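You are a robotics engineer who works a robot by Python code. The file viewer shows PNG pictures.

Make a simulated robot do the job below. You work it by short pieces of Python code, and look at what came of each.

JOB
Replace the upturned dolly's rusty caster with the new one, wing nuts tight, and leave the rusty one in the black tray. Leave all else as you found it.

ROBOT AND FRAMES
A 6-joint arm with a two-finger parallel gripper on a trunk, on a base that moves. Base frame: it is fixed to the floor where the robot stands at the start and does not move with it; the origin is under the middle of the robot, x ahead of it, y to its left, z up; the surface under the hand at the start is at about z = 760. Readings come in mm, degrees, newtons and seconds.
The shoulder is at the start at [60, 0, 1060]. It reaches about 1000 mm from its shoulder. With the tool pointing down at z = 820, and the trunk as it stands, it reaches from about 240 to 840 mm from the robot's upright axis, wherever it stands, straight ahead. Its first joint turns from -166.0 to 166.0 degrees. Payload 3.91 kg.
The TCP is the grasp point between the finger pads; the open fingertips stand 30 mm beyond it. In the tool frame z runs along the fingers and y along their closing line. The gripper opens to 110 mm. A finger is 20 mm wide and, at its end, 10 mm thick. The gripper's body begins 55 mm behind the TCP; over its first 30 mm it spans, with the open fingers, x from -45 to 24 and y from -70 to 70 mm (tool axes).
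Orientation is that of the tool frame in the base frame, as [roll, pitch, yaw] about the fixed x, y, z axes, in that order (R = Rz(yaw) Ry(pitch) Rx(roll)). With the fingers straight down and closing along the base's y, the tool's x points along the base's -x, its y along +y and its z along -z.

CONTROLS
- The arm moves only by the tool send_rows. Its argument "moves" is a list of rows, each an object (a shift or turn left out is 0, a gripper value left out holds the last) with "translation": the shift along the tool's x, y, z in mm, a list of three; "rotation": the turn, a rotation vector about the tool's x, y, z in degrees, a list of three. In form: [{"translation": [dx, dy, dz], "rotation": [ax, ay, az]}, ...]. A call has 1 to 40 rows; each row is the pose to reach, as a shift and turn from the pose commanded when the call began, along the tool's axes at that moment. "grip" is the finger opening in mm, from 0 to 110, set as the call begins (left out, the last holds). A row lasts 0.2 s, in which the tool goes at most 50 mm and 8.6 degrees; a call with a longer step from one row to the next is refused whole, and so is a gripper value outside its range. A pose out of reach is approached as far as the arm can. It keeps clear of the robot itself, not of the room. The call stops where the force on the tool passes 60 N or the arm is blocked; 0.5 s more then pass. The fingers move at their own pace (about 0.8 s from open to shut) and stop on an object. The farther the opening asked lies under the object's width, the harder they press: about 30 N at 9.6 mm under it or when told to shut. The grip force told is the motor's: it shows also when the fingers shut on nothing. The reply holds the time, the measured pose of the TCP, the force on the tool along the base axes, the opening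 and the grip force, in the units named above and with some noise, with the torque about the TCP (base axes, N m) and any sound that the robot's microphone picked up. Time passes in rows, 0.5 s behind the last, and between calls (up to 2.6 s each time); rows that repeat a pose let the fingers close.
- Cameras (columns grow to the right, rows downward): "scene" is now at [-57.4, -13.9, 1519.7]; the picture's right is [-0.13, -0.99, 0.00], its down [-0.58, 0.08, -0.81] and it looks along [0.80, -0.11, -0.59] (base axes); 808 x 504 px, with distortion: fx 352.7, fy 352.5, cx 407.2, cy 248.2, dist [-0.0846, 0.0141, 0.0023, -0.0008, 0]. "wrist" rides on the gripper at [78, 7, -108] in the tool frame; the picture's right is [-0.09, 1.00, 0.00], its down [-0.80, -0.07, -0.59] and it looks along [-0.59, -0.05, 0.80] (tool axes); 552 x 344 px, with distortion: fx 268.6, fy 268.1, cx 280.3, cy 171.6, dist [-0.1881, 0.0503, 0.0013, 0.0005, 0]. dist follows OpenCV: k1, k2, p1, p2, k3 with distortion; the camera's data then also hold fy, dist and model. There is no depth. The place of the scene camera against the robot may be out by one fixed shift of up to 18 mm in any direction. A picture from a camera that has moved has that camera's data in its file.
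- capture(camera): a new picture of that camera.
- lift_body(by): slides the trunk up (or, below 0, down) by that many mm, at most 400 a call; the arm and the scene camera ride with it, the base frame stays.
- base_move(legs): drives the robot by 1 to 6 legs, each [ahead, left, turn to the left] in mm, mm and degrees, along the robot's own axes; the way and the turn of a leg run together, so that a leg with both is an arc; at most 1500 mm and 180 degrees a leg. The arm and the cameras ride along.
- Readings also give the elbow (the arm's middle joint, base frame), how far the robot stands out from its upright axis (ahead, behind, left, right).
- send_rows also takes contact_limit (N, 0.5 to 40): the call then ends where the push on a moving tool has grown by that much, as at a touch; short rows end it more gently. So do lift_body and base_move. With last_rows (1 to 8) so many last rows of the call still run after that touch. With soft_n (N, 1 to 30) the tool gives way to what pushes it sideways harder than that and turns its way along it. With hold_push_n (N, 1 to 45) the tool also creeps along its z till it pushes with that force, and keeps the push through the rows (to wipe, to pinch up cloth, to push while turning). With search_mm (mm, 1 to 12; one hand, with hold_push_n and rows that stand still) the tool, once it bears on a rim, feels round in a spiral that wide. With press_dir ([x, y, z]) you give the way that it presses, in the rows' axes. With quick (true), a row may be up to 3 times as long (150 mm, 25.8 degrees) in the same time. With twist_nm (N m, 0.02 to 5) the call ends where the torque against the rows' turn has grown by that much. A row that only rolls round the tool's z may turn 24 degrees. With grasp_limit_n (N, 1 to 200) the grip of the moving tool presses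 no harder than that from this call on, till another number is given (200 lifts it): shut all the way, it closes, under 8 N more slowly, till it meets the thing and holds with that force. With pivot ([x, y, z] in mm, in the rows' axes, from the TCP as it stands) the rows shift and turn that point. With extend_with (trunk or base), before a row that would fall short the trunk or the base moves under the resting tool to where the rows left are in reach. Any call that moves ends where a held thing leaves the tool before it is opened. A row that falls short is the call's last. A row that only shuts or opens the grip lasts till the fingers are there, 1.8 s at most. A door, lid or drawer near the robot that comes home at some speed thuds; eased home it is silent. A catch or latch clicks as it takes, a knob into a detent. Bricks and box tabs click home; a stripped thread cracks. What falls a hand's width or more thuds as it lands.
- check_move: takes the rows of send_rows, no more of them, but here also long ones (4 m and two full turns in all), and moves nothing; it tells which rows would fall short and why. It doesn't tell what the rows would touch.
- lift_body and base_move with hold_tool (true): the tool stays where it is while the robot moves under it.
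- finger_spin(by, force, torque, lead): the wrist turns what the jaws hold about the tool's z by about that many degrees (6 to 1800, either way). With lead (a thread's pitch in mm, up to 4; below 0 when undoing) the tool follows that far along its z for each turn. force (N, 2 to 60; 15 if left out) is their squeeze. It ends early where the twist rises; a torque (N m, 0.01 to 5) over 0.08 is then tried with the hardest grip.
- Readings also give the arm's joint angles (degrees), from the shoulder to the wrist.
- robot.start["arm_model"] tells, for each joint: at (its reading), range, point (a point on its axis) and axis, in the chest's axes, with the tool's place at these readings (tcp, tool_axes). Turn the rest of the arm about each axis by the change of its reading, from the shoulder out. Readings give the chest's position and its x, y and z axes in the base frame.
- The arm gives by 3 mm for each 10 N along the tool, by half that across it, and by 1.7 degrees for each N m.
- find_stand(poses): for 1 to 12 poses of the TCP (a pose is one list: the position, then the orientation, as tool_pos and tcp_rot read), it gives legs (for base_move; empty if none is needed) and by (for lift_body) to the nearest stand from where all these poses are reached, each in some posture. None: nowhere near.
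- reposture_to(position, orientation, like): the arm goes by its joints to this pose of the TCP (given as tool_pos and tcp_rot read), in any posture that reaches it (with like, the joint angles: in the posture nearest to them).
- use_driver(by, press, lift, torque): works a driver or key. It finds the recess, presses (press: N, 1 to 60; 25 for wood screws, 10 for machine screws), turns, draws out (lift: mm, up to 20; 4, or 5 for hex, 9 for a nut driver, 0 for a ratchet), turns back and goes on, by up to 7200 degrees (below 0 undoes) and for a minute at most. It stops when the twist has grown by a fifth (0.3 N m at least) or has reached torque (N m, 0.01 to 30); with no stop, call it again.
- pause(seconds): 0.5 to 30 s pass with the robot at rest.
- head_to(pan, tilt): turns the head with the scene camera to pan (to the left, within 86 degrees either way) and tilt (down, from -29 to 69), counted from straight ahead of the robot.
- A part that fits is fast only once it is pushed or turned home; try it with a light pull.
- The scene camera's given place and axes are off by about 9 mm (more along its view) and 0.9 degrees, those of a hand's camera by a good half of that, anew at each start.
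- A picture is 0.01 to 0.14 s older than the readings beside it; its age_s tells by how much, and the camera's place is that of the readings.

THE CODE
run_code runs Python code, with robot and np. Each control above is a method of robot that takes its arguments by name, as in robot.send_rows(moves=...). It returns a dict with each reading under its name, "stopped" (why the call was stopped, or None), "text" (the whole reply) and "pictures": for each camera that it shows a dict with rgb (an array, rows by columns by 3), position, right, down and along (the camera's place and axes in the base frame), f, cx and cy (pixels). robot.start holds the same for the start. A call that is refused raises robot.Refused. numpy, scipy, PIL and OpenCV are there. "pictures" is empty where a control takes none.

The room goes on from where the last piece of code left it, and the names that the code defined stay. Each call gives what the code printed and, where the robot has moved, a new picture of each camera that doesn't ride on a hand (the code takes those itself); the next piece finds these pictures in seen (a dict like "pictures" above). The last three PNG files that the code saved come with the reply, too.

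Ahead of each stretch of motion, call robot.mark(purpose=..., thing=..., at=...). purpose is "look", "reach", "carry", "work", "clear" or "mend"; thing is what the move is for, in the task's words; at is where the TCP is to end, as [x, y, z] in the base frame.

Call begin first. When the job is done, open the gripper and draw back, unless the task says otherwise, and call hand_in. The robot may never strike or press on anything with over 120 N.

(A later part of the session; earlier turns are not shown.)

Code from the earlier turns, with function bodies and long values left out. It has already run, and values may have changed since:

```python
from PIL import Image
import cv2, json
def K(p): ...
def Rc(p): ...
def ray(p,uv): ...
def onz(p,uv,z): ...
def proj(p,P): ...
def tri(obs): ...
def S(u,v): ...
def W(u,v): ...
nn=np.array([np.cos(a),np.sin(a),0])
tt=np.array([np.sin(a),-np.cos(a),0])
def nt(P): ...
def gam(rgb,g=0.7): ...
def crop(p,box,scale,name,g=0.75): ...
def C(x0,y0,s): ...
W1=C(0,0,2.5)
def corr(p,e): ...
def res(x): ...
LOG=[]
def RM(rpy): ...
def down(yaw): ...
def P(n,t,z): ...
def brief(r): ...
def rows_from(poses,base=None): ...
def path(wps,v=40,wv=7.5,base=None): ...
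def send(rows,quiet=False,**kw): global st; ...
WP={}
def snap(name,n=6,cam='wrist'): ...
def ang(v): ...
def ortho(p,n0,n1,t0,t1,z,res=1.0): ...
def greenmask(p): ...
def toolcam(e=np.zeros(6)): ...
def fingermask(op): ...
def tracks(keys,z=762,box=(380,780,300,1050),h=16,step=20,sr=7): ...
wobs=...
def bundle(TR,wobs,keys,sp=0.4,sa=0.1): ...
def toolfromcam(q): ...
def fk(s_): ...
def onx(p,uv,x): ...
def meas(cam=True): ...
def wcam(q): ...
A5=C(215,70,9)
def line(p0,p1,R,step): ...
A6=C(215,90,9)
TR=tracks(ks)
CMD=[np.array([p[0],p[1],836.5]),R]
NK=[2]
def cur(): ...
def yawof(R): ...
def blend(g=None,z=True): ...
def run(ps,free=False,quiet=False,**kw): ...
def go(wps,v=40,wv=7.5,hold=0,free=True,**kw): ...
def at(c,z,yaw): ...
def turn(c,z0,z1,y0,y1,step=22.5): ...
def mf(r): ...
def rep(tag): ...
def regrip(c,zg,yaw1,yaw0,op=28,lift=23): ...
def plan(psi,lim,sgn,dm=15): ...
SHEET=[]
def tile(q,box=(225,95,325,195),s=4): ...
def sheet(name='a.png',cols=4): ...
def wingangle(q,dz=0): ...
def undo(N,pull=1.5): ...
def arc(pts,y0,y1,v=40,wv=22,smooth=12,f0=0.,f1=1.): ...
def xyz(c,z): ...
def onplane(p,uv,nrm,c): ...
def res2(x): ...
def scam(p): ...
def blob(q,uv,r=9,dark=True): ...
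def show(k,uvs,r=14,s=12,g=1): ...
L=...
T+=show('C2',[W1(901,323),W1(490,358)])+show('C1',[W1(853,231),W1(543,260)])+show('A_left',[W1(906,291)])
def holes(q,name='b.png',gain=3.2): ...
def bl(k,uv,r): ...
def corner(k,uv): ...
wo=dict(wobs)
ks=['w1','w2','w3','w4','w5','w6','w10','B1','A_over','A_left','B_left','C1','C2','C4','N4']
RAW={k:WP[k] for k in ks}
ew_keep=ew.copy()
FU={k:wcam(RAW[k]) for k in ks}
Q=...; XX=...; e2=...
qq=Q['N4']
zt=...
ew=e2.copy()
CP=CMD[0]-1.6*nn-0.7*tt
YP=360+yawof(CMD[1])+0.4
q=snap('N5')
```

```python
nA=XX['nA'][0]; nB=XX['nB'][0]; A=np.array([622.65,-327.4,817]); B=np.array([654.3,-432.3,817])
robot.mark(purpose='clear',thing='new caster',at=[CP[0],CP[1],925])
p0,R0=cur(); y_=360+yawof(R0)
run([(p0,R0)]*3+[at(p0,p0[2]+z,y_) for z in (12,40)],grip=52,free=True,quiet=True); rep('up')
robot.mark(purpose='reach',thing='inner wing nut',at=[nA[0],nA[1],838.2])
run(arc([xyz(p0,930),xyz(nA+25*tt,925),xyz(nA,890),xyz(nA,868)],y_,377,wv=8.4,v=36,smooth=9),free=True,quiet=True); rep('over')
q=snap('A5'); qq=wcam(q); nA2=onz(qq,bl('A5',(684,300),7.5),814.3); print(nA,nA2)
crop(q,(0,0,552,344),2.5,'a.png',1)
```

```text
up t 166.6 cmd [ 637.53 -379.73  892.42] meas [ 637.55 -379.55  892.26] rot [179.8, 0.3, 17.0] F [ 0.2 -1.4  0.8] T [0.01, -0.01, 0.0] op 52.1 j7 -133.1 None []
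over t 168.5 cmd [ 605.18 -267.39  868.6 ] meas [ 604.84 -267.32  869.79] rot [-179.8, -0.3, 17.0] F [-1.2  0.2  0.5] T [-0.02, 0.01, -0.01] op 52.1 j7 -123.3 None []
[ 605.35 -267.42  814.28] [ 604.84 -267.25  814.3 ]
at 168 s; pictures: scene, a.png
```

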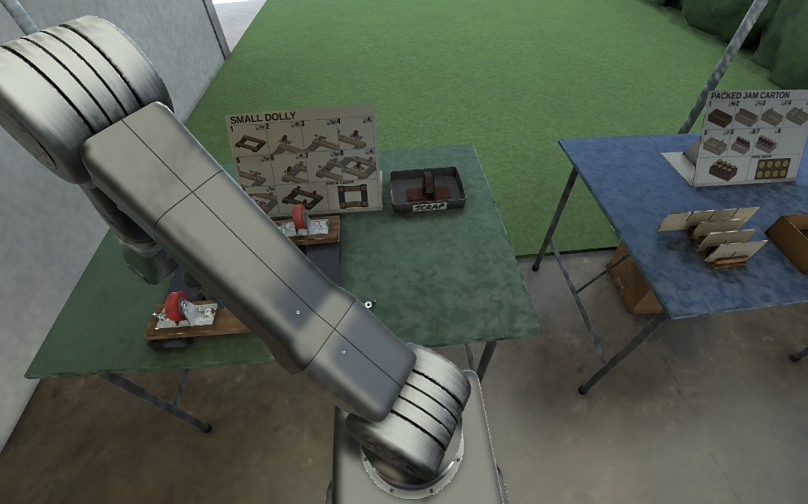

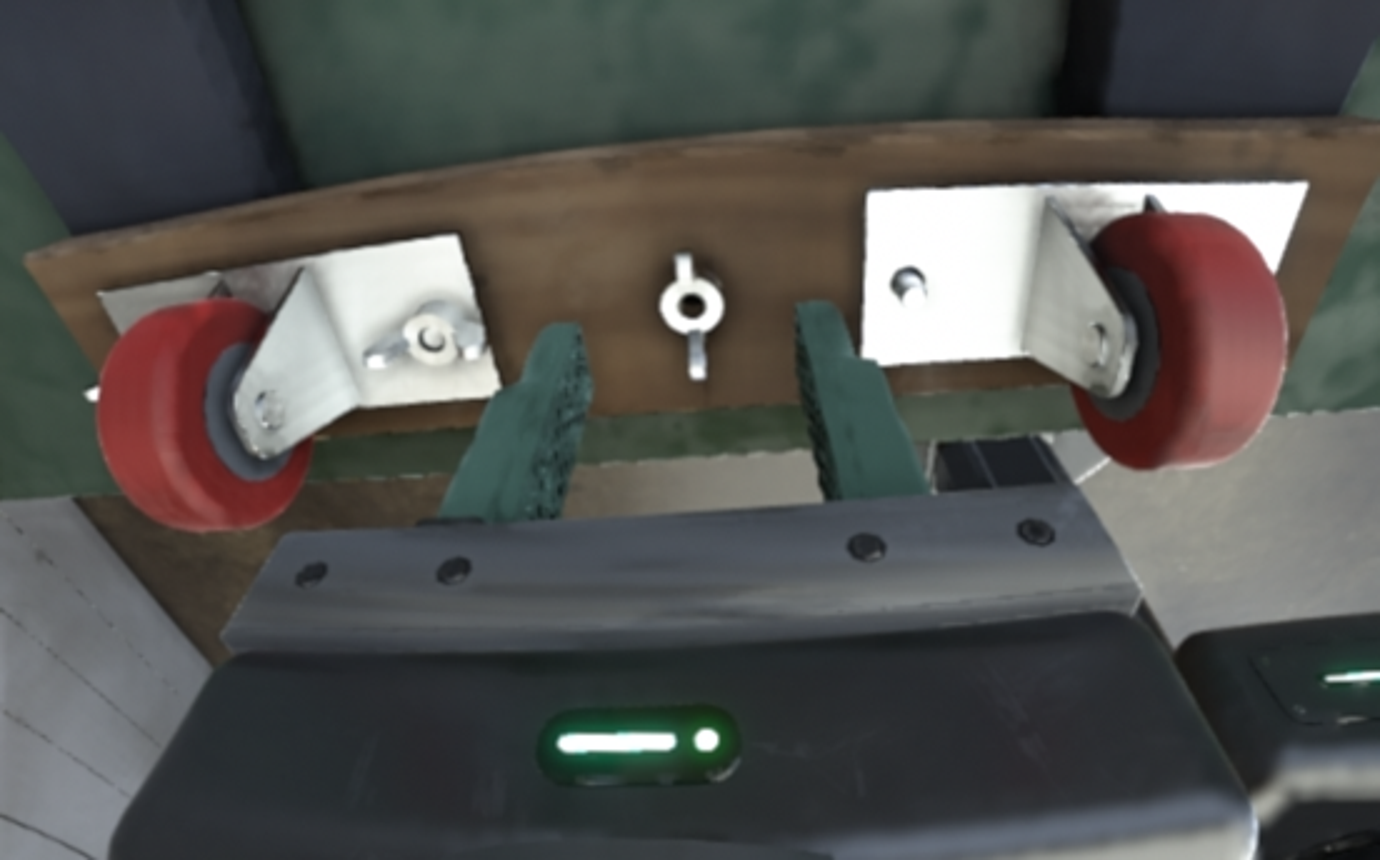

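```python
tc=toolcam(ew); print('ref',onz(tc,A6(545,490),22.8))
nA=(nA+nA2)/2
r=run([at(nA,z,377) for z in (861,850,842,838.4)],grip=27,free=True,quiet=True); rep('down')
q=snap('A6'); print(onz(tc,blob(q,(275,144),8.5),meas()[0][2]-814.3),wingangle(q)); SHEET.append(tile(q))
r=run([cur()]*4,grip=0,quiet=True); rep('grip'); zg=meas()[0][2]
q=snap('A7'); offA=onz(tc,blob(q,(275,144),8.5),zg-814.3); print(offA,wingangle(q)); SHEET.append(tile(q))
robot.mark(purpose='carry',thing='inner wing nut (onto its stud)',at=[A[0],A[1],846])
tA=A-down(418).apply([offA[0],offA[1],0])
run(arc([xyz(nA,856),xyz(tA-12*tt,862),xyz(tA,854)],377,418,wv=8.4,v=20,smooth=6),free=True,quiet=True); rep('over')
q=snap('A8'); SHEET.append(tile(q)); sheet('b.png'); crop(q,(0,0,552,344),2.5,'a.png',1); print(tA,onz(tc,blob(q,(275,144),8.5),zg-814.3))
```

```text
ref [ 0.73  0.13 22.8 ]
down t 169.5 cmd [ 604.9  -267.51  838.19] meas [ 604.32 -268.03  837.58] rot [-179.8, -0.3, 17.0] F [-0.1 -0.1  0.6] T [-0.02, 0.02, 0.06] op 26.7 j7 -123.3 None []
[ 1.28 -1.16 23.28] 1.5
grip t 170.9 cmd [ 604.9  -267.51  838.19] meas [ 604.96 -267.99  837.92] rot [-179.9, -0.2, 17.0] F [ 0.16 -0.12  0.23] T [0.0, -0.01, 0.03] op 15.1 j7 -123.3 None []
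[ 0.76  0.15 23.62] 0.5
over t 172.6 cmd [ 622.14 -327.75  853.95] meas [ 622.23 -326.87  853.74] rot [179.8, 0.2, 57.9] F [-0.4  0.8  0.4] T [-0.01, 0.01, 0.0] op 15.1 j7 -168.9 None []
[ 622.12 -327.97  817.  ] [ 0.62 -0.04 23.62]
at 173 s; pictures: scene, b.png, a.png
```

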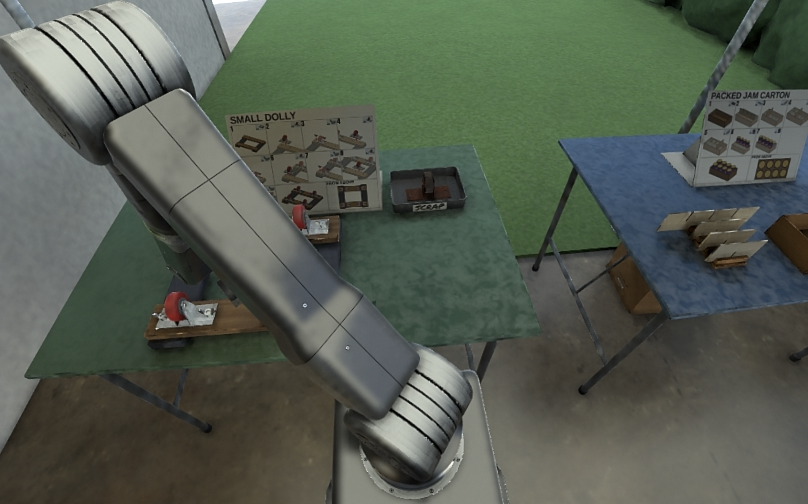

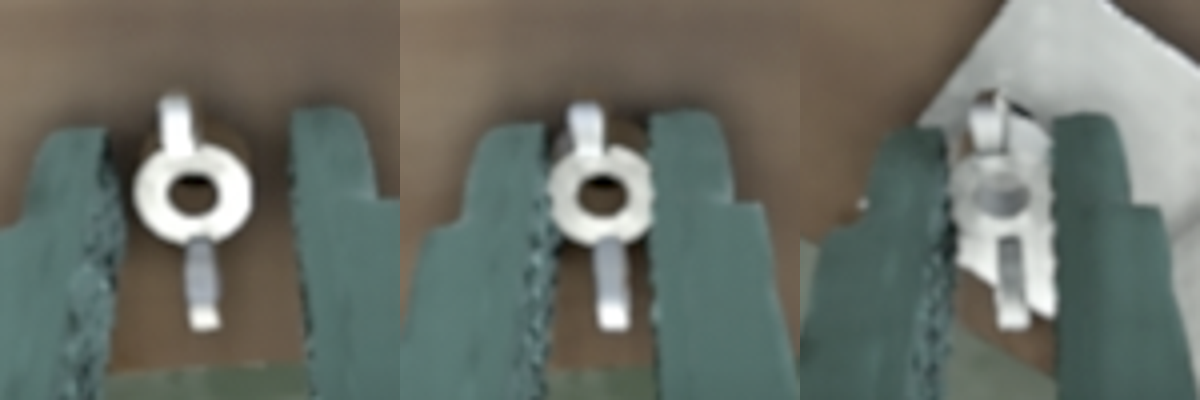

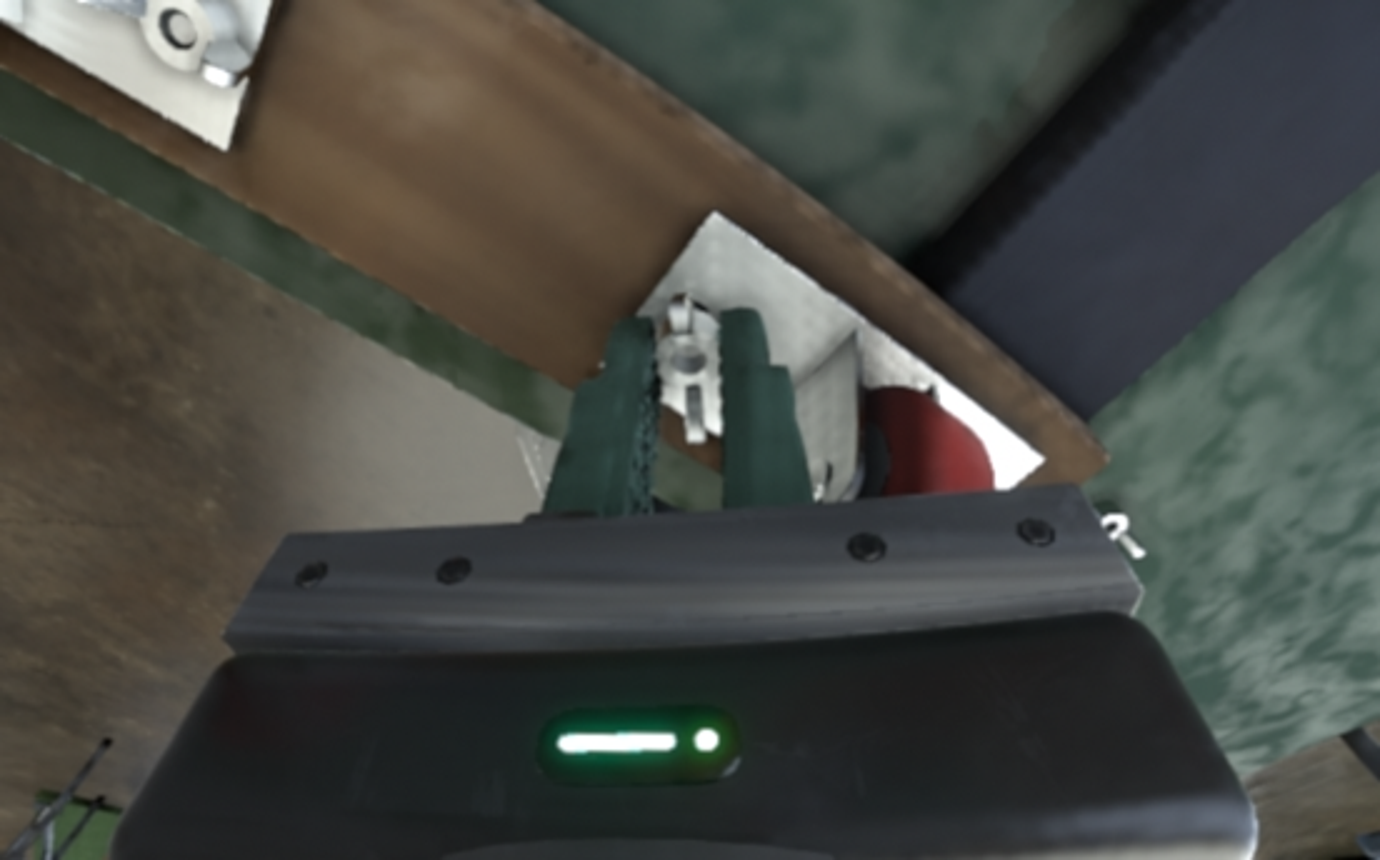

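```python
def lm(k,X,z=None):
    qq=wcam(WP[k]); uv=proj(qq,X)[0]; c=corner(k,((uv[0]+.5)*2.5-.5,(uv[1]+.5)*2.5-.5)); return onz(qq,c,X[2])-X,c
def nutpos(k,depth=23.3):
    qq=wcam(WP[k]); return onz(qq,blob(qq,(275,144),8.5),qq['tool'][0][2]-depth)
for k in ('w10','A_free','A8'):
    d,c=lm(k,XX['lc_n'][0]); print(k,d,nutpos(k),nutpos(k)-d); SHEET.extend(show(k,[c]))
sheet()
```

```text
w10 [ 0.17 -0.8   0.  ] [ 621.4  -328.77  818.  ] [ 621.23 -327.97  818.  ]
A_free [ 0.72 -0.1   0.  ] [ 623.16 -327.1   824.97] [ 622.44 -327.    824.97]
A8 [-0.16  0.41  0.  ] [ 622.66 -326.3   830.44] [ 622.82 -326.71  830.44]
at 173 s; pictures: a.png
```

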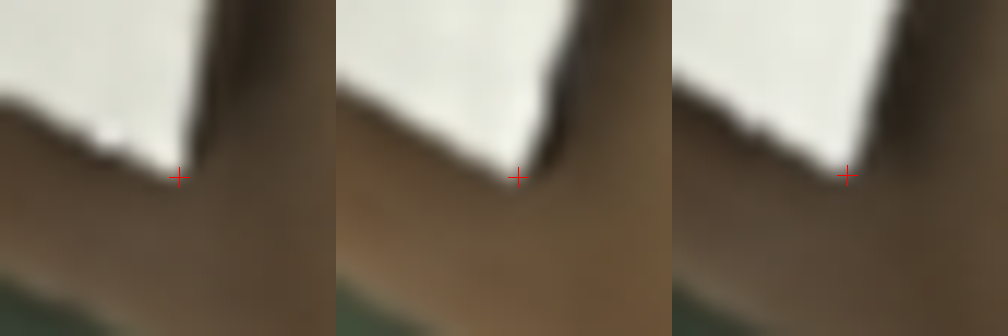

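```python
tA=CMD[0]+[-0.3,-0.6,0]; keep=cur()
r=run([at(tA,z,418) for z in np.arange(853,841,-1.2)],contact_limit=4,quiet=True); rep('set')
q=snap('A9'); d,c=lm('A9',XX['lc_n'][0]); print(nutpos('A9')-d); crop(q,(215,90,335,210),8,'b.png',1)
```

```text
set t 174.5 cmd [ 623.43 -327.52  850.17] meas [ 623.43 -327.52  850.17] rot [-179.8, -0.1, 58.0] F [0.3 0.6 0.4] T [-0.02, 0.01, -0.01] op 15.1 j7 -169.5 stopped in row 7: the force on the tool changed by as much as was asked; the commanded pose now lies on the row's line, as far along as the tool got []
[ 623.88 -327.39  826.87]
at 175 s; pictures: scene, b.png
```

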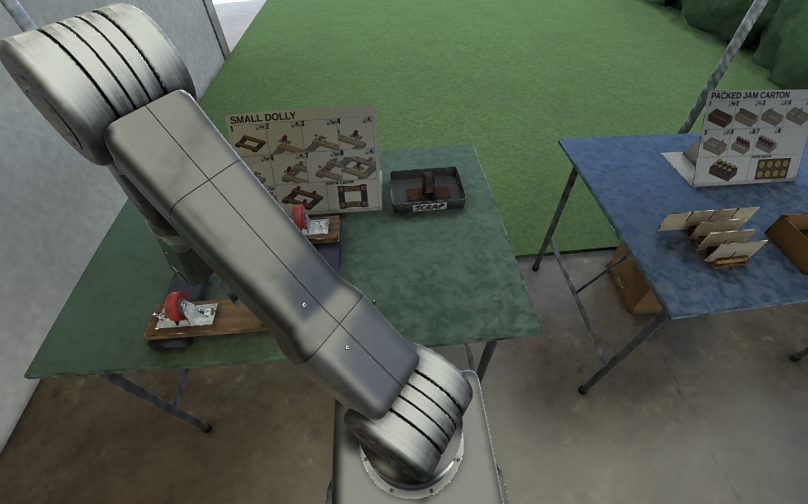

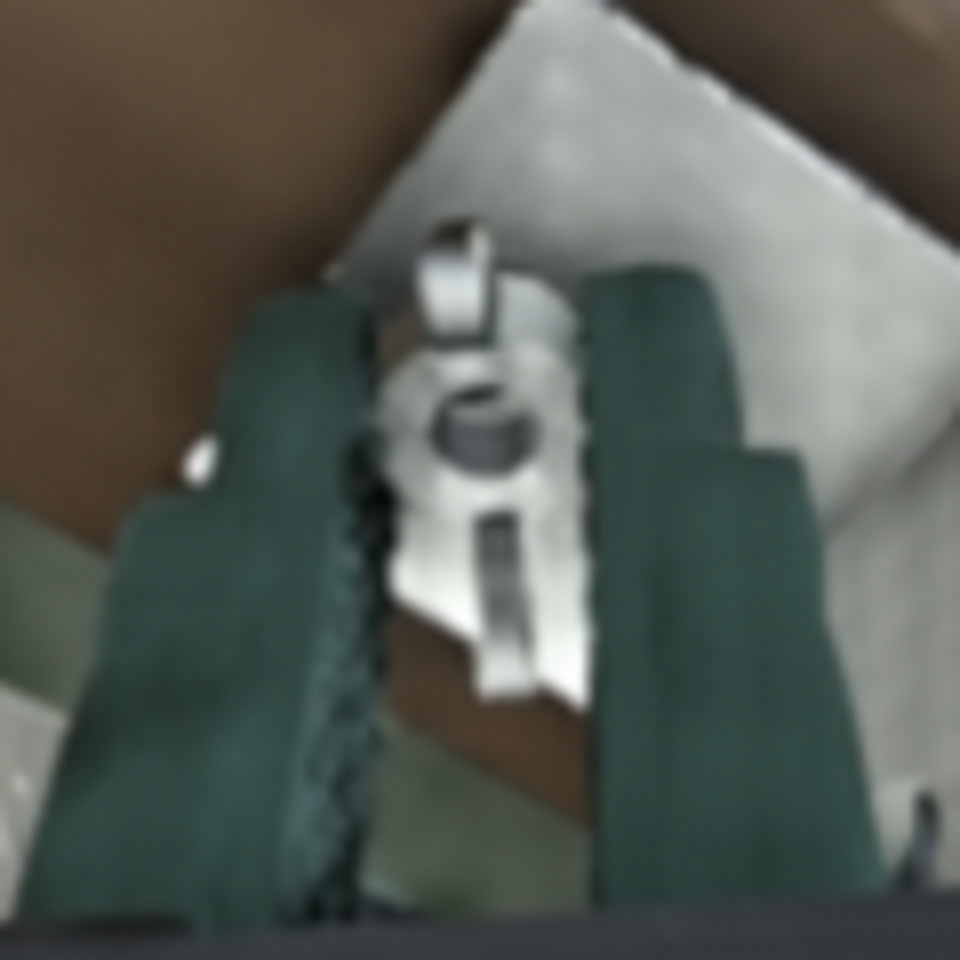

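```python
CMD[0]=np.array([tA[0],tA[1],849.8]); CMD[1]=down(418); NK[0]=4
t2=tA+[-0.7,0.3,0]
r=run([at(t2,z,418) for z in (849.6,848.8,847.6,847.0,847.0,847.0)],quiet=True); rep('slide')
q=snap('A10'); d,c=lm('A10',XX['lc_n'][0]); print(nutpos('A10')-d); crop(q,(215,90,335,210),8,'b.png',1)
```

```text
slide t 176.0 cmd [ 621.14 -328.05  847.  ] meas [ 622.08 -327.95  846.97] rot [-179.8, -0.2, 58.0] F [0.34 2.14 2.15] T [0.06, -0.02, -0.01] op 15.1 j7 -169.3 None []
[ 622.28 -326.8   823.67]
at 176 s; pictures: scene, b.png
```

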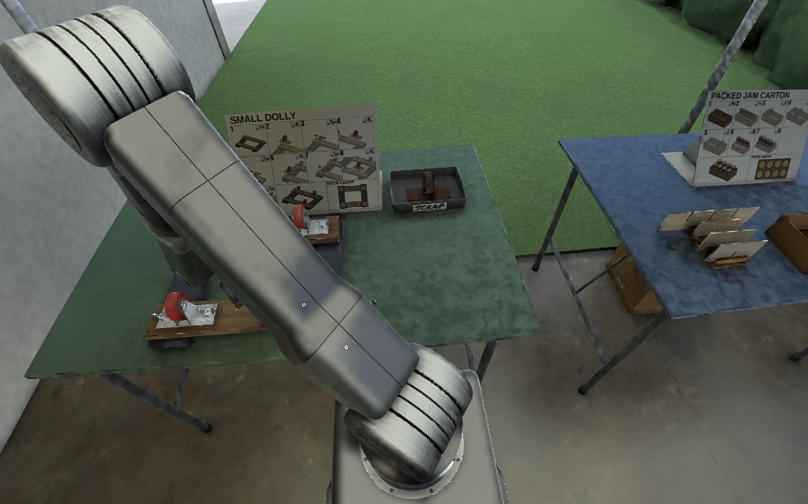

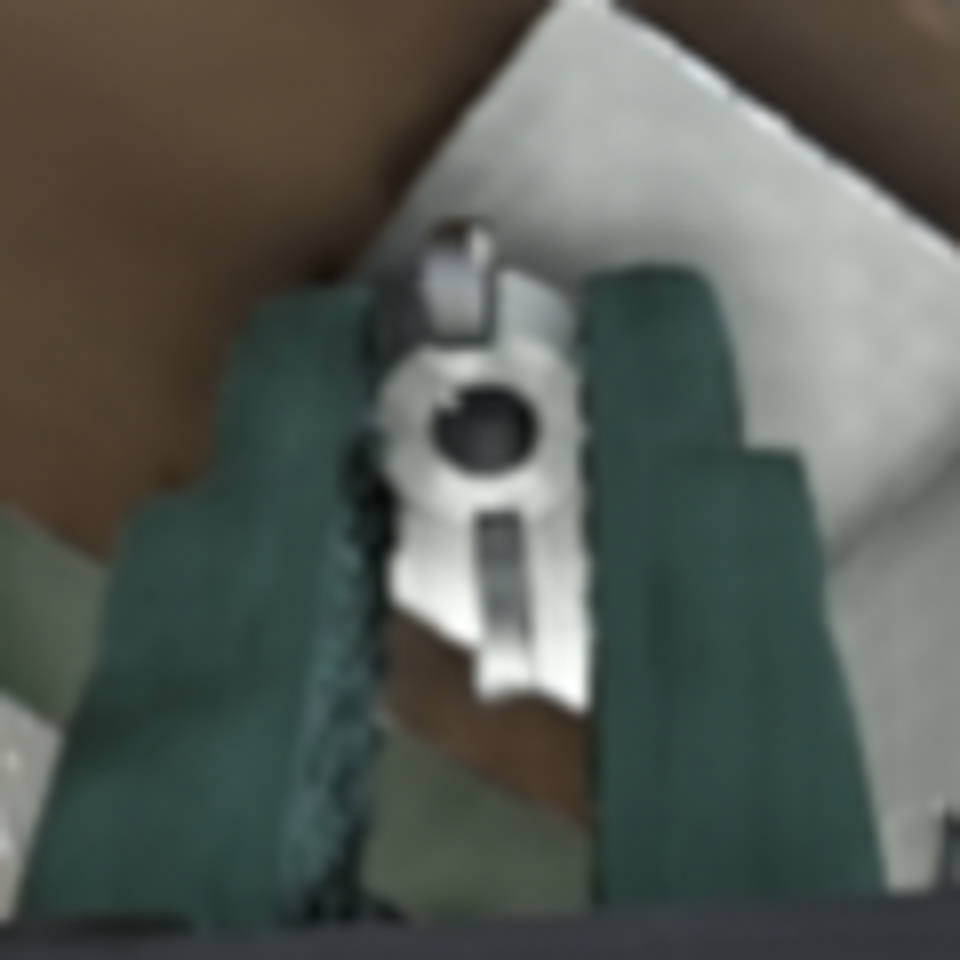

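```python
def turn_off(c,off,z0,z1,y0,y1,step=23.5):
    return [(p-R.apply([off,0,0]),R) for p,R in turn(c,z0,z1,y0,y1,step)]
robot.mark(purpose='work',thing='inner wing nut (screw on)',at=[A[0],A[1],841])
cA=np.array([622.1,-327.3,0])
ps=turn_off(cA,.7,846,845.6,418,412,6)+turn_off(cA,.7,845.6,845.2,412,352,15)+turn_off(cA,.7,845.2,844.2,352,80)
r=run(ps+[ps[-1]]*2,twist_nm=0.2,quiet=True); rep('turn')
q=snap('A11'); print(wingangle(q)); crop(q,(215,90,335,210),8,'b.png',1)
```

```text
turn t 179.9 cmd [ 621.98 -327.99  844.2 ] meas [ 622.05 -328.06  846.01] rot [180.0, -0.1, 80.4] F [-1.95  3.09  4.27] T [0.04, -0.01, 0.03] op 15.1 j7 168.4 None []
-10.0
at 180 s; pictures: scene, b.png
```

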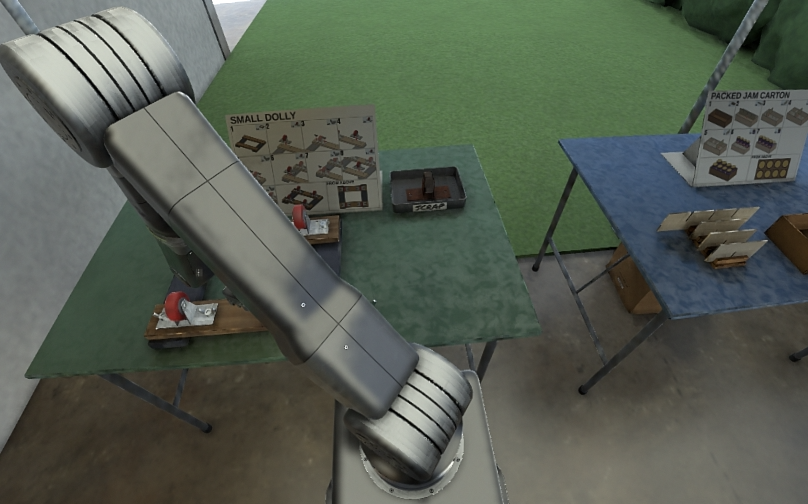

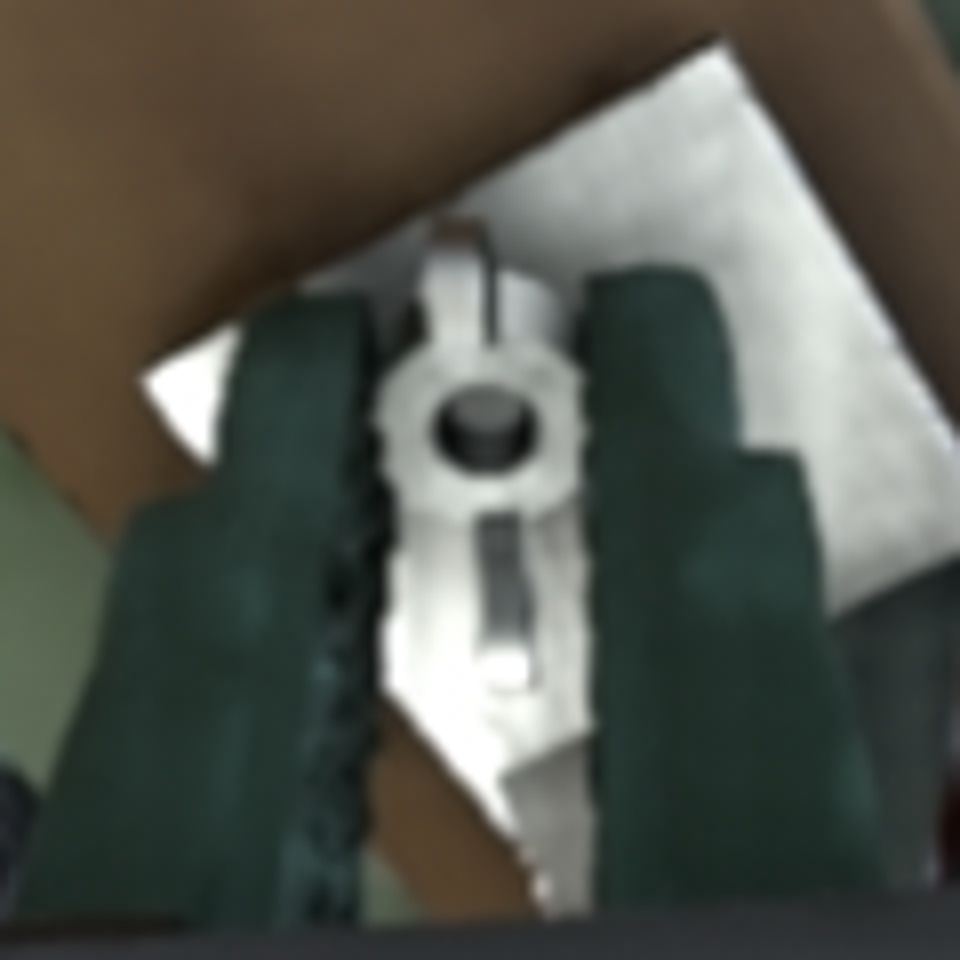

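```python
p0,R0=cur()
r=run([at(p0,847.8,80)]*3,quiet=True); rep('pull')
PITCH=1.25
SA={'c':np.array([622.5,-327.4,0]),'yaw':80.,'psi':80.,'turned':338.,'lo':80.,'hi':418.,'z':845.8}
def screw(S,twist=0.15,step=23.5,y_end=None,push=0.5):
    c=S['c']; y,d=plan(S['psi'],S['hi'],-1,26)
    if y<S['hi']-30: y,d=plan(S['psi'],S['hi']-60,-1,22)
    r=regrip(c,S['z'],y,S['yaw']); S['yaw']=y; rep('open d=%d'%d); SHEET.append(tile(snap('x',3)))
    if r['stopped'] or np.linalg.norm(r['ft_force'])>4.5: return 'odd'
    ye=S['lo'] if y_end is None else y_end
    zg=CMD[0][2]; dz=PITCH*(y-ye)/360
    run([cur()]*3,grip=0,quiet=True)
    ps=turn(c,zg-0.2,zg-dz-push,y,ye,step)
    r=run(ps+[ps[-1]]*2,twist_nm=twist,quiet=True)
    ya=ye if not r['stopped'] else 196.3-r['joint angles'][0]-r['joint angles'][6]
    S['turned']+=y-ya; S['z']-=PITCH*(y-ya)/360; S['yaw']=ya; S['psi']=ya+d; rep('TURNED %d'%S['turned']); SHEET.append(tile(snap('x',3)))
    return 'stop' if r['stopped'] else ('odd' if np.linalg.norm(mf(r))>10 else 'ok')
if mf(r)[2]<-2.5:
    for i in range(2):
        s_=screw(SA); print(s_)
        if s_!='ok': break
    sheet()
```

```text
pull t 180.6 cmd [ 621.98 -327.99  847.8 ] meas [ 622.03 -328.12  846.08] rot [180.0, -0.1, 80.4] F [-2.6   4.85 -3.76] T [0.08, 0.03, 0.06] op 15.1 j7 168.4 None []
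open d=22 t 186.4 cmd [ 622.5  -327.49  845.94] meas [ 622.49 -327.86  846.48] rot [179.8, 0.1, 58.3] F [0.7 0.7 0.6] T [0.02, 0.02, -0.02] op 28.0 j7 -169.2 None []
TURNED 676 t 191.0 cmd [ 622.5  -327.4   844.26] meas [ 622.11 -326.36  843.8 ] rot [179.8, -0.1, 80.0] F [ 2.44 -2.75  4.74] T [-0.01, -0.05, 0.02] op 15.9 j7 169.5 None []
ok
open d=-22 t 195.7 cmd [ 622.55 -327.25  844.51] meas [ 622.75 -326.65  844.03] rot [180.0, 0.1, -55.7] F [-1.   0.6  0.1] T [0.02, 0.0, -0.06] op 28.0 j7 -55.5 None []
TURNED 900 t 199.4 cmd [ 622.5  -327.4   843.23] meas [ 622.16 -326.94  842.85] rot [179.9, -0.1, 79.9] F [-1.99  0.61  1.52] T [0.04, 0.0, 0.02] op 15.8 j7 169.2 None []
ok
at 199 s; pictures: scene, a.png
```

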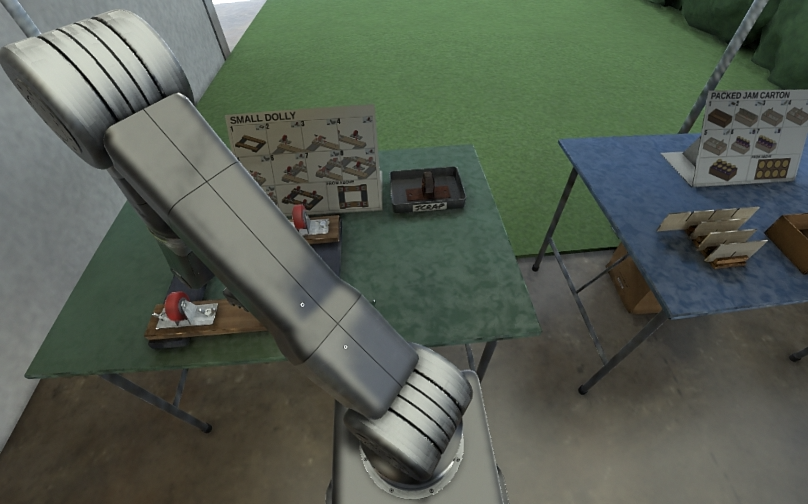

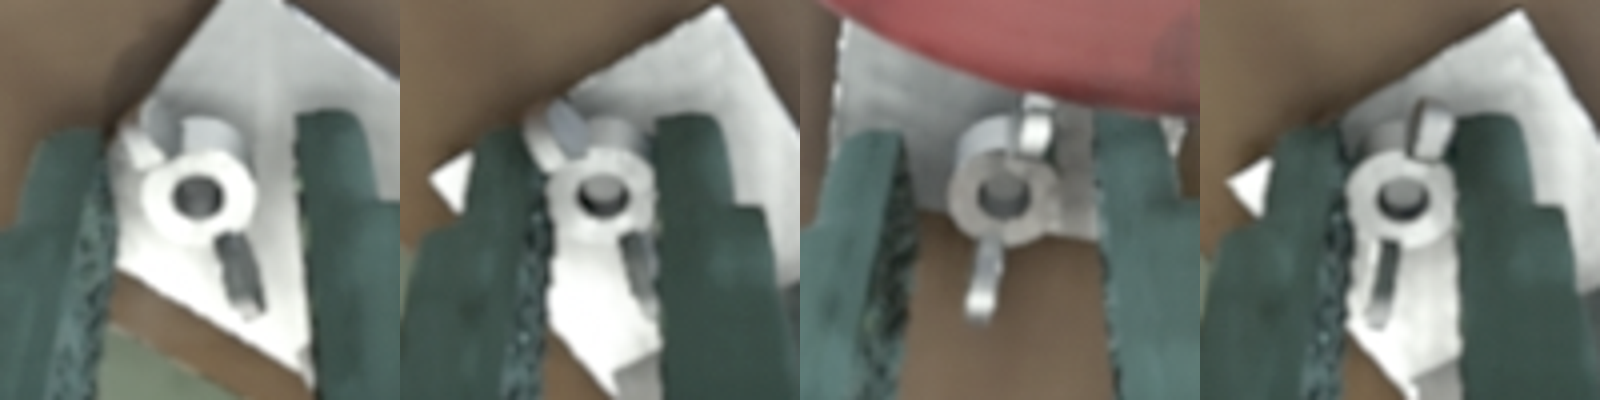

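```python
SA['psi']=80-19
s_=screw(SA); print(s_)
if s_=='ok':
    s_=screw(SA,step=10); print(s_)
sheet()
```

```text
open d=3 t 204.6 cmd [ 622.55 -327.47  843.68] meas [ 622.75 -327.75  843.  ] rot [179.9, -0.4, 58.1] F [-0.4  0.2 -0.5] T [0.02, -0.01, 0.0] op 27.8 j7 -168.8 None []
TURNED 1238 t 209.3 cmd [ 622.5  -327.4   842.01] meas [ 622.93 -328.19  842.31] rot [-179.9, 0.1, 80.1] F [-0.6  -2.66  1.98] T [-0.15, 0.0, 0.08] op 15.2 j7 168.7 None []
ok
open d=25 t 214.3 cmd [ 622.44 -327.2   842.73] meas [ 622.22 -326.42  842.96] rot [-179.9, 0.1, 58.0] F [-0.1 -0.1  0.8] T [-0.01, -0.04, -0.03] op 27.9 j7 -169.2 None []
TURNED 1435 t 220.1 cmd [ 622.38 -327.2   841.94] meas [ 622.38 -327.2   841.94] rot [180.0, 0.2, -139.4] F [-3.2  0.6  1.4] T [-0.02, 0.02, -0.26] op 15.7 j7 28.2 stopped in row 21: the torque grew by the amount asked; the commanded pose is now the measured one []
stop
at 220 s; pictures: scene, a.png
```

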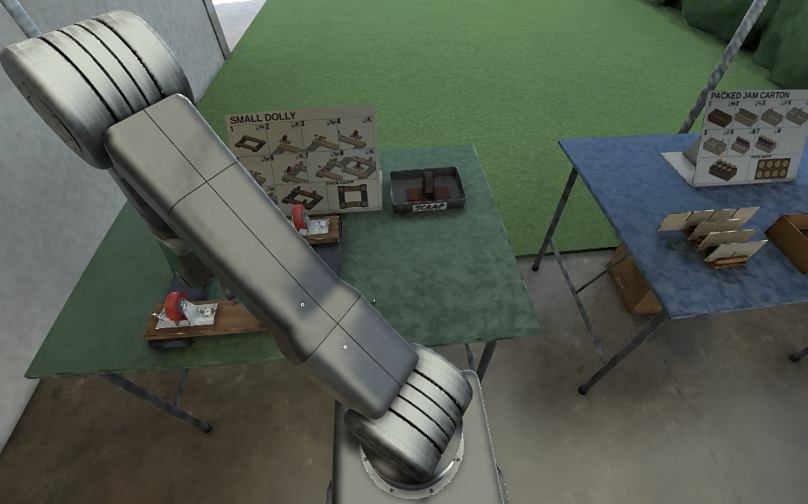

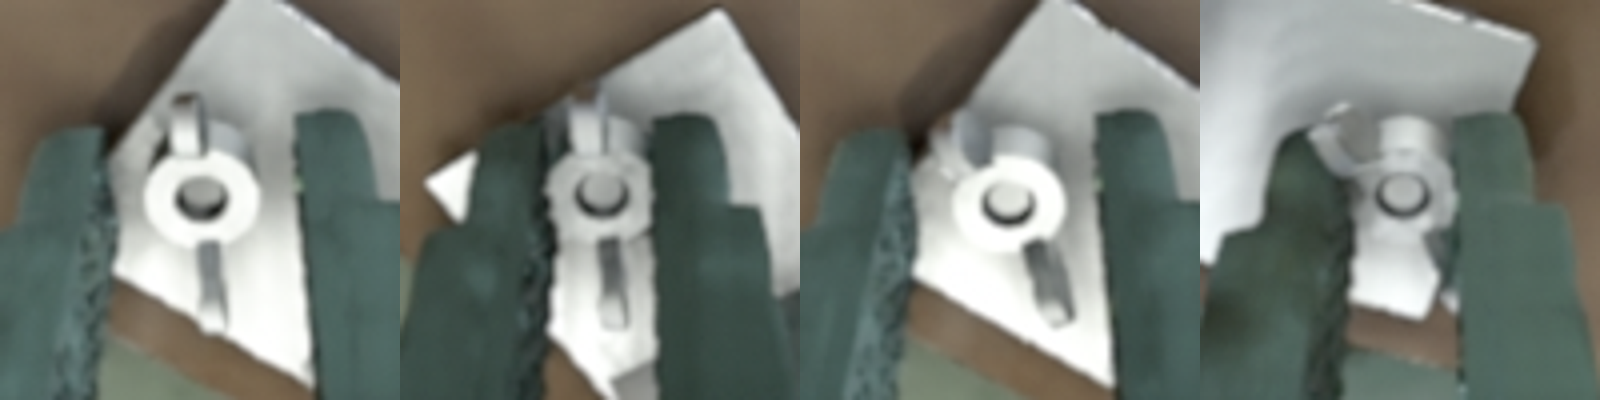

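```python
def snug(S,steps,tmax=0.8,dy=6):
    c=S['c']
    for i in range(steps):
        y=S['yaw']-dy; z=CMD[0][2]-0.02
        r=run([at(c,z,y+dy/2),at(c,z,y)],quiet=True); S['yaw']=y; rep('snug %.1f gf %.1f'%(y,r['grip_force'])); SHEET.append(tile(snap('x',4)))
        if r['stopped'] or r['torque'][2]>tmax or r['opening']>19 or np.linalg.norm(r['ft_force'])>13: break
snug(SA,4,0.6); sheet()
```

```text
snug 214.7 gf 30.0 t 220.8 cmd [ 622.5  -327.4   841.92] meas [ 622.4  -327.22  842.5 ] rot [179.9, -0.2, -144.0] F [-3.7  0.2  2.5] T [0.03, 0.02, 0.27] op 15.7 j7 32.5 None []
snug 208.7 gf 29.6 t 221.6 cmd [ 622.5 -327.4  841.9] meas [ 622.38 -327.01  841.8 ] rot [179.9, -0.2, -150.1] F [-1.5 -0.1  2.2] T [0.09, 0.02, 0.34] op 15.8 j7 38.7 None []
snug 202.7 gf 29.4 t 222.3 cmd [ 622.5  -327.4   841.88] meas [ 622.54 -327.1   842.18] rot [179.9, -0.2, -155.7] F [-5.6  0.3  0.3] T [0.07, 0.02, 0.62] op 16.2 j7 44.0 None []
at 222 s; pictures: scene, a.png
```

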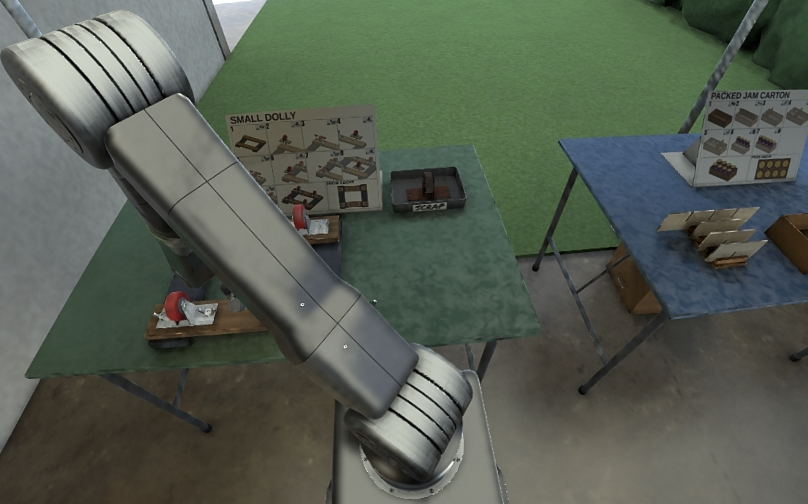

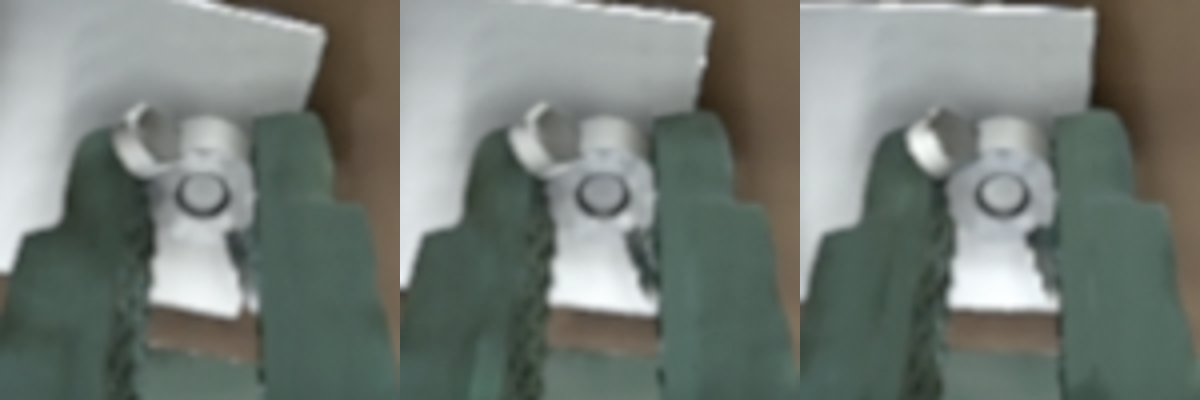

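```python
SHEET.append(tile(snap('x',8),s=6))
snug(SA,1,0.9,5); SHEET.pop(); SHEET.append(tile(snap('x',8),s=6)); sheet()
```

```text
snug 197.7 gf 30.8 t 222.9 cmd [ 622.5  -327.4   841.86] meas [ 622.37 -327.3   841.76] rot [-179.9, -0.2, -158.9] F [-2.   1.2 -0.4] T [0.02, -0.03, 1.31] op 17.0 j7 47.6 None []
at 223 s; pictures: scene, a.png
```

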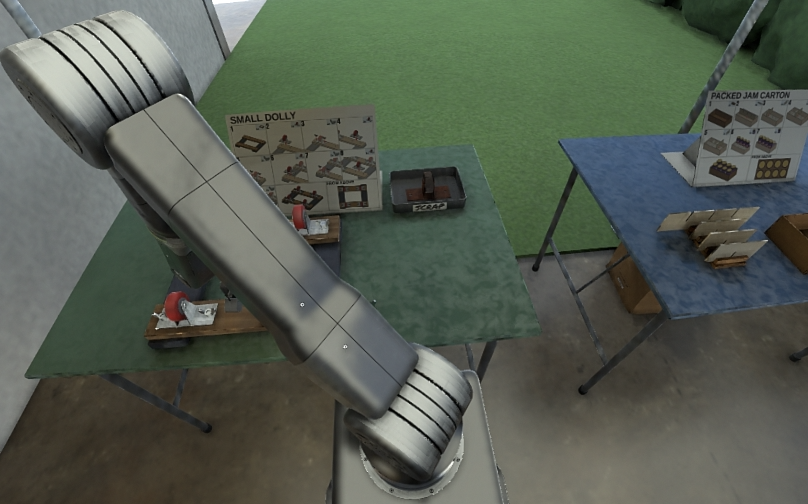

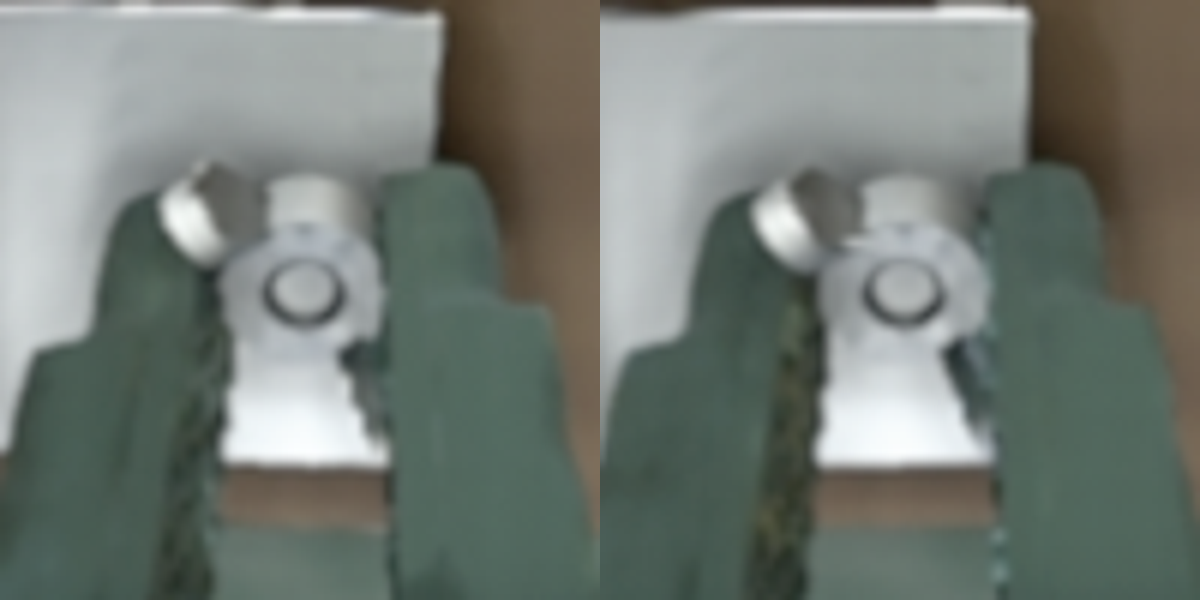

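```python
known=('t:','tool_pos','tcp_rot','ft_force','torque','opening','grip_force','joint angles','elbow','trunk travel','robot x','stands out','chest','head pan','mean force','joints allow','stopped in')
print([(l_['t'],l) for l_ in LOG for l in l_['text'].split('\n') if not l.startswith(known)])
robot.mark(purpose='clear',thing='inner wing nut',at=[A[0],A[1],870])
c=SA['c']; z=CMD[0][2]
run([at(c,z,200.5)]*3+[at(c,z+7,201),at(c,868,201)],grip=29,free=True,quiet=True); rep('up')
q=snap('A12'); crop(q,(0,0,552,344),2.5,'b.png',1)
robot.mark(purpose='reach',thing='outer wing nut',at=[nB[0],nB[1],792.7])
run(arc([xyz(c,934),xyz(B,934),xyz(nB,880),xyz(nB,824)],201,296,wv=8.4,v=38,smooth=10,f0=0.1),free=True,quiet=True); rep('over')
q=snap('B5'); qq=wcam(q); nB2=onz(qq,blob(qq,proj(qq,nB)[0],7.5),769.2); print(nB,nB2,wingangle(q,31.5))
crop(q,(0,0,552,344),2.5,'a.png',1)
```

```text
[]
up t 224.2 cmd [ 622.81 -328.19  868.48] meas [ 623.11 -328.98  868.96] rot [-180.0, -0.3, -158.5] F [0.  0.1 0.3] T [0.02, 0.0, 0.0] op 29.2 j7 47.1 None []
over t 227.5 cmd [ 699.9  -536.26  823.85] meas [ 701.29 -535.39  823.54] rot [179.9, 0.2, -63.8] F [ 0.4  0.4 -0.5] T [0.0, 0.0, 0.02] op 29.2 j7 -75.5 None []
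[ 699.21 -536.69  769.44] [ 699.06 -538.    769.2 ] -9.615384615384615
at 228 s; pictures: scene, b.png, a.png
```

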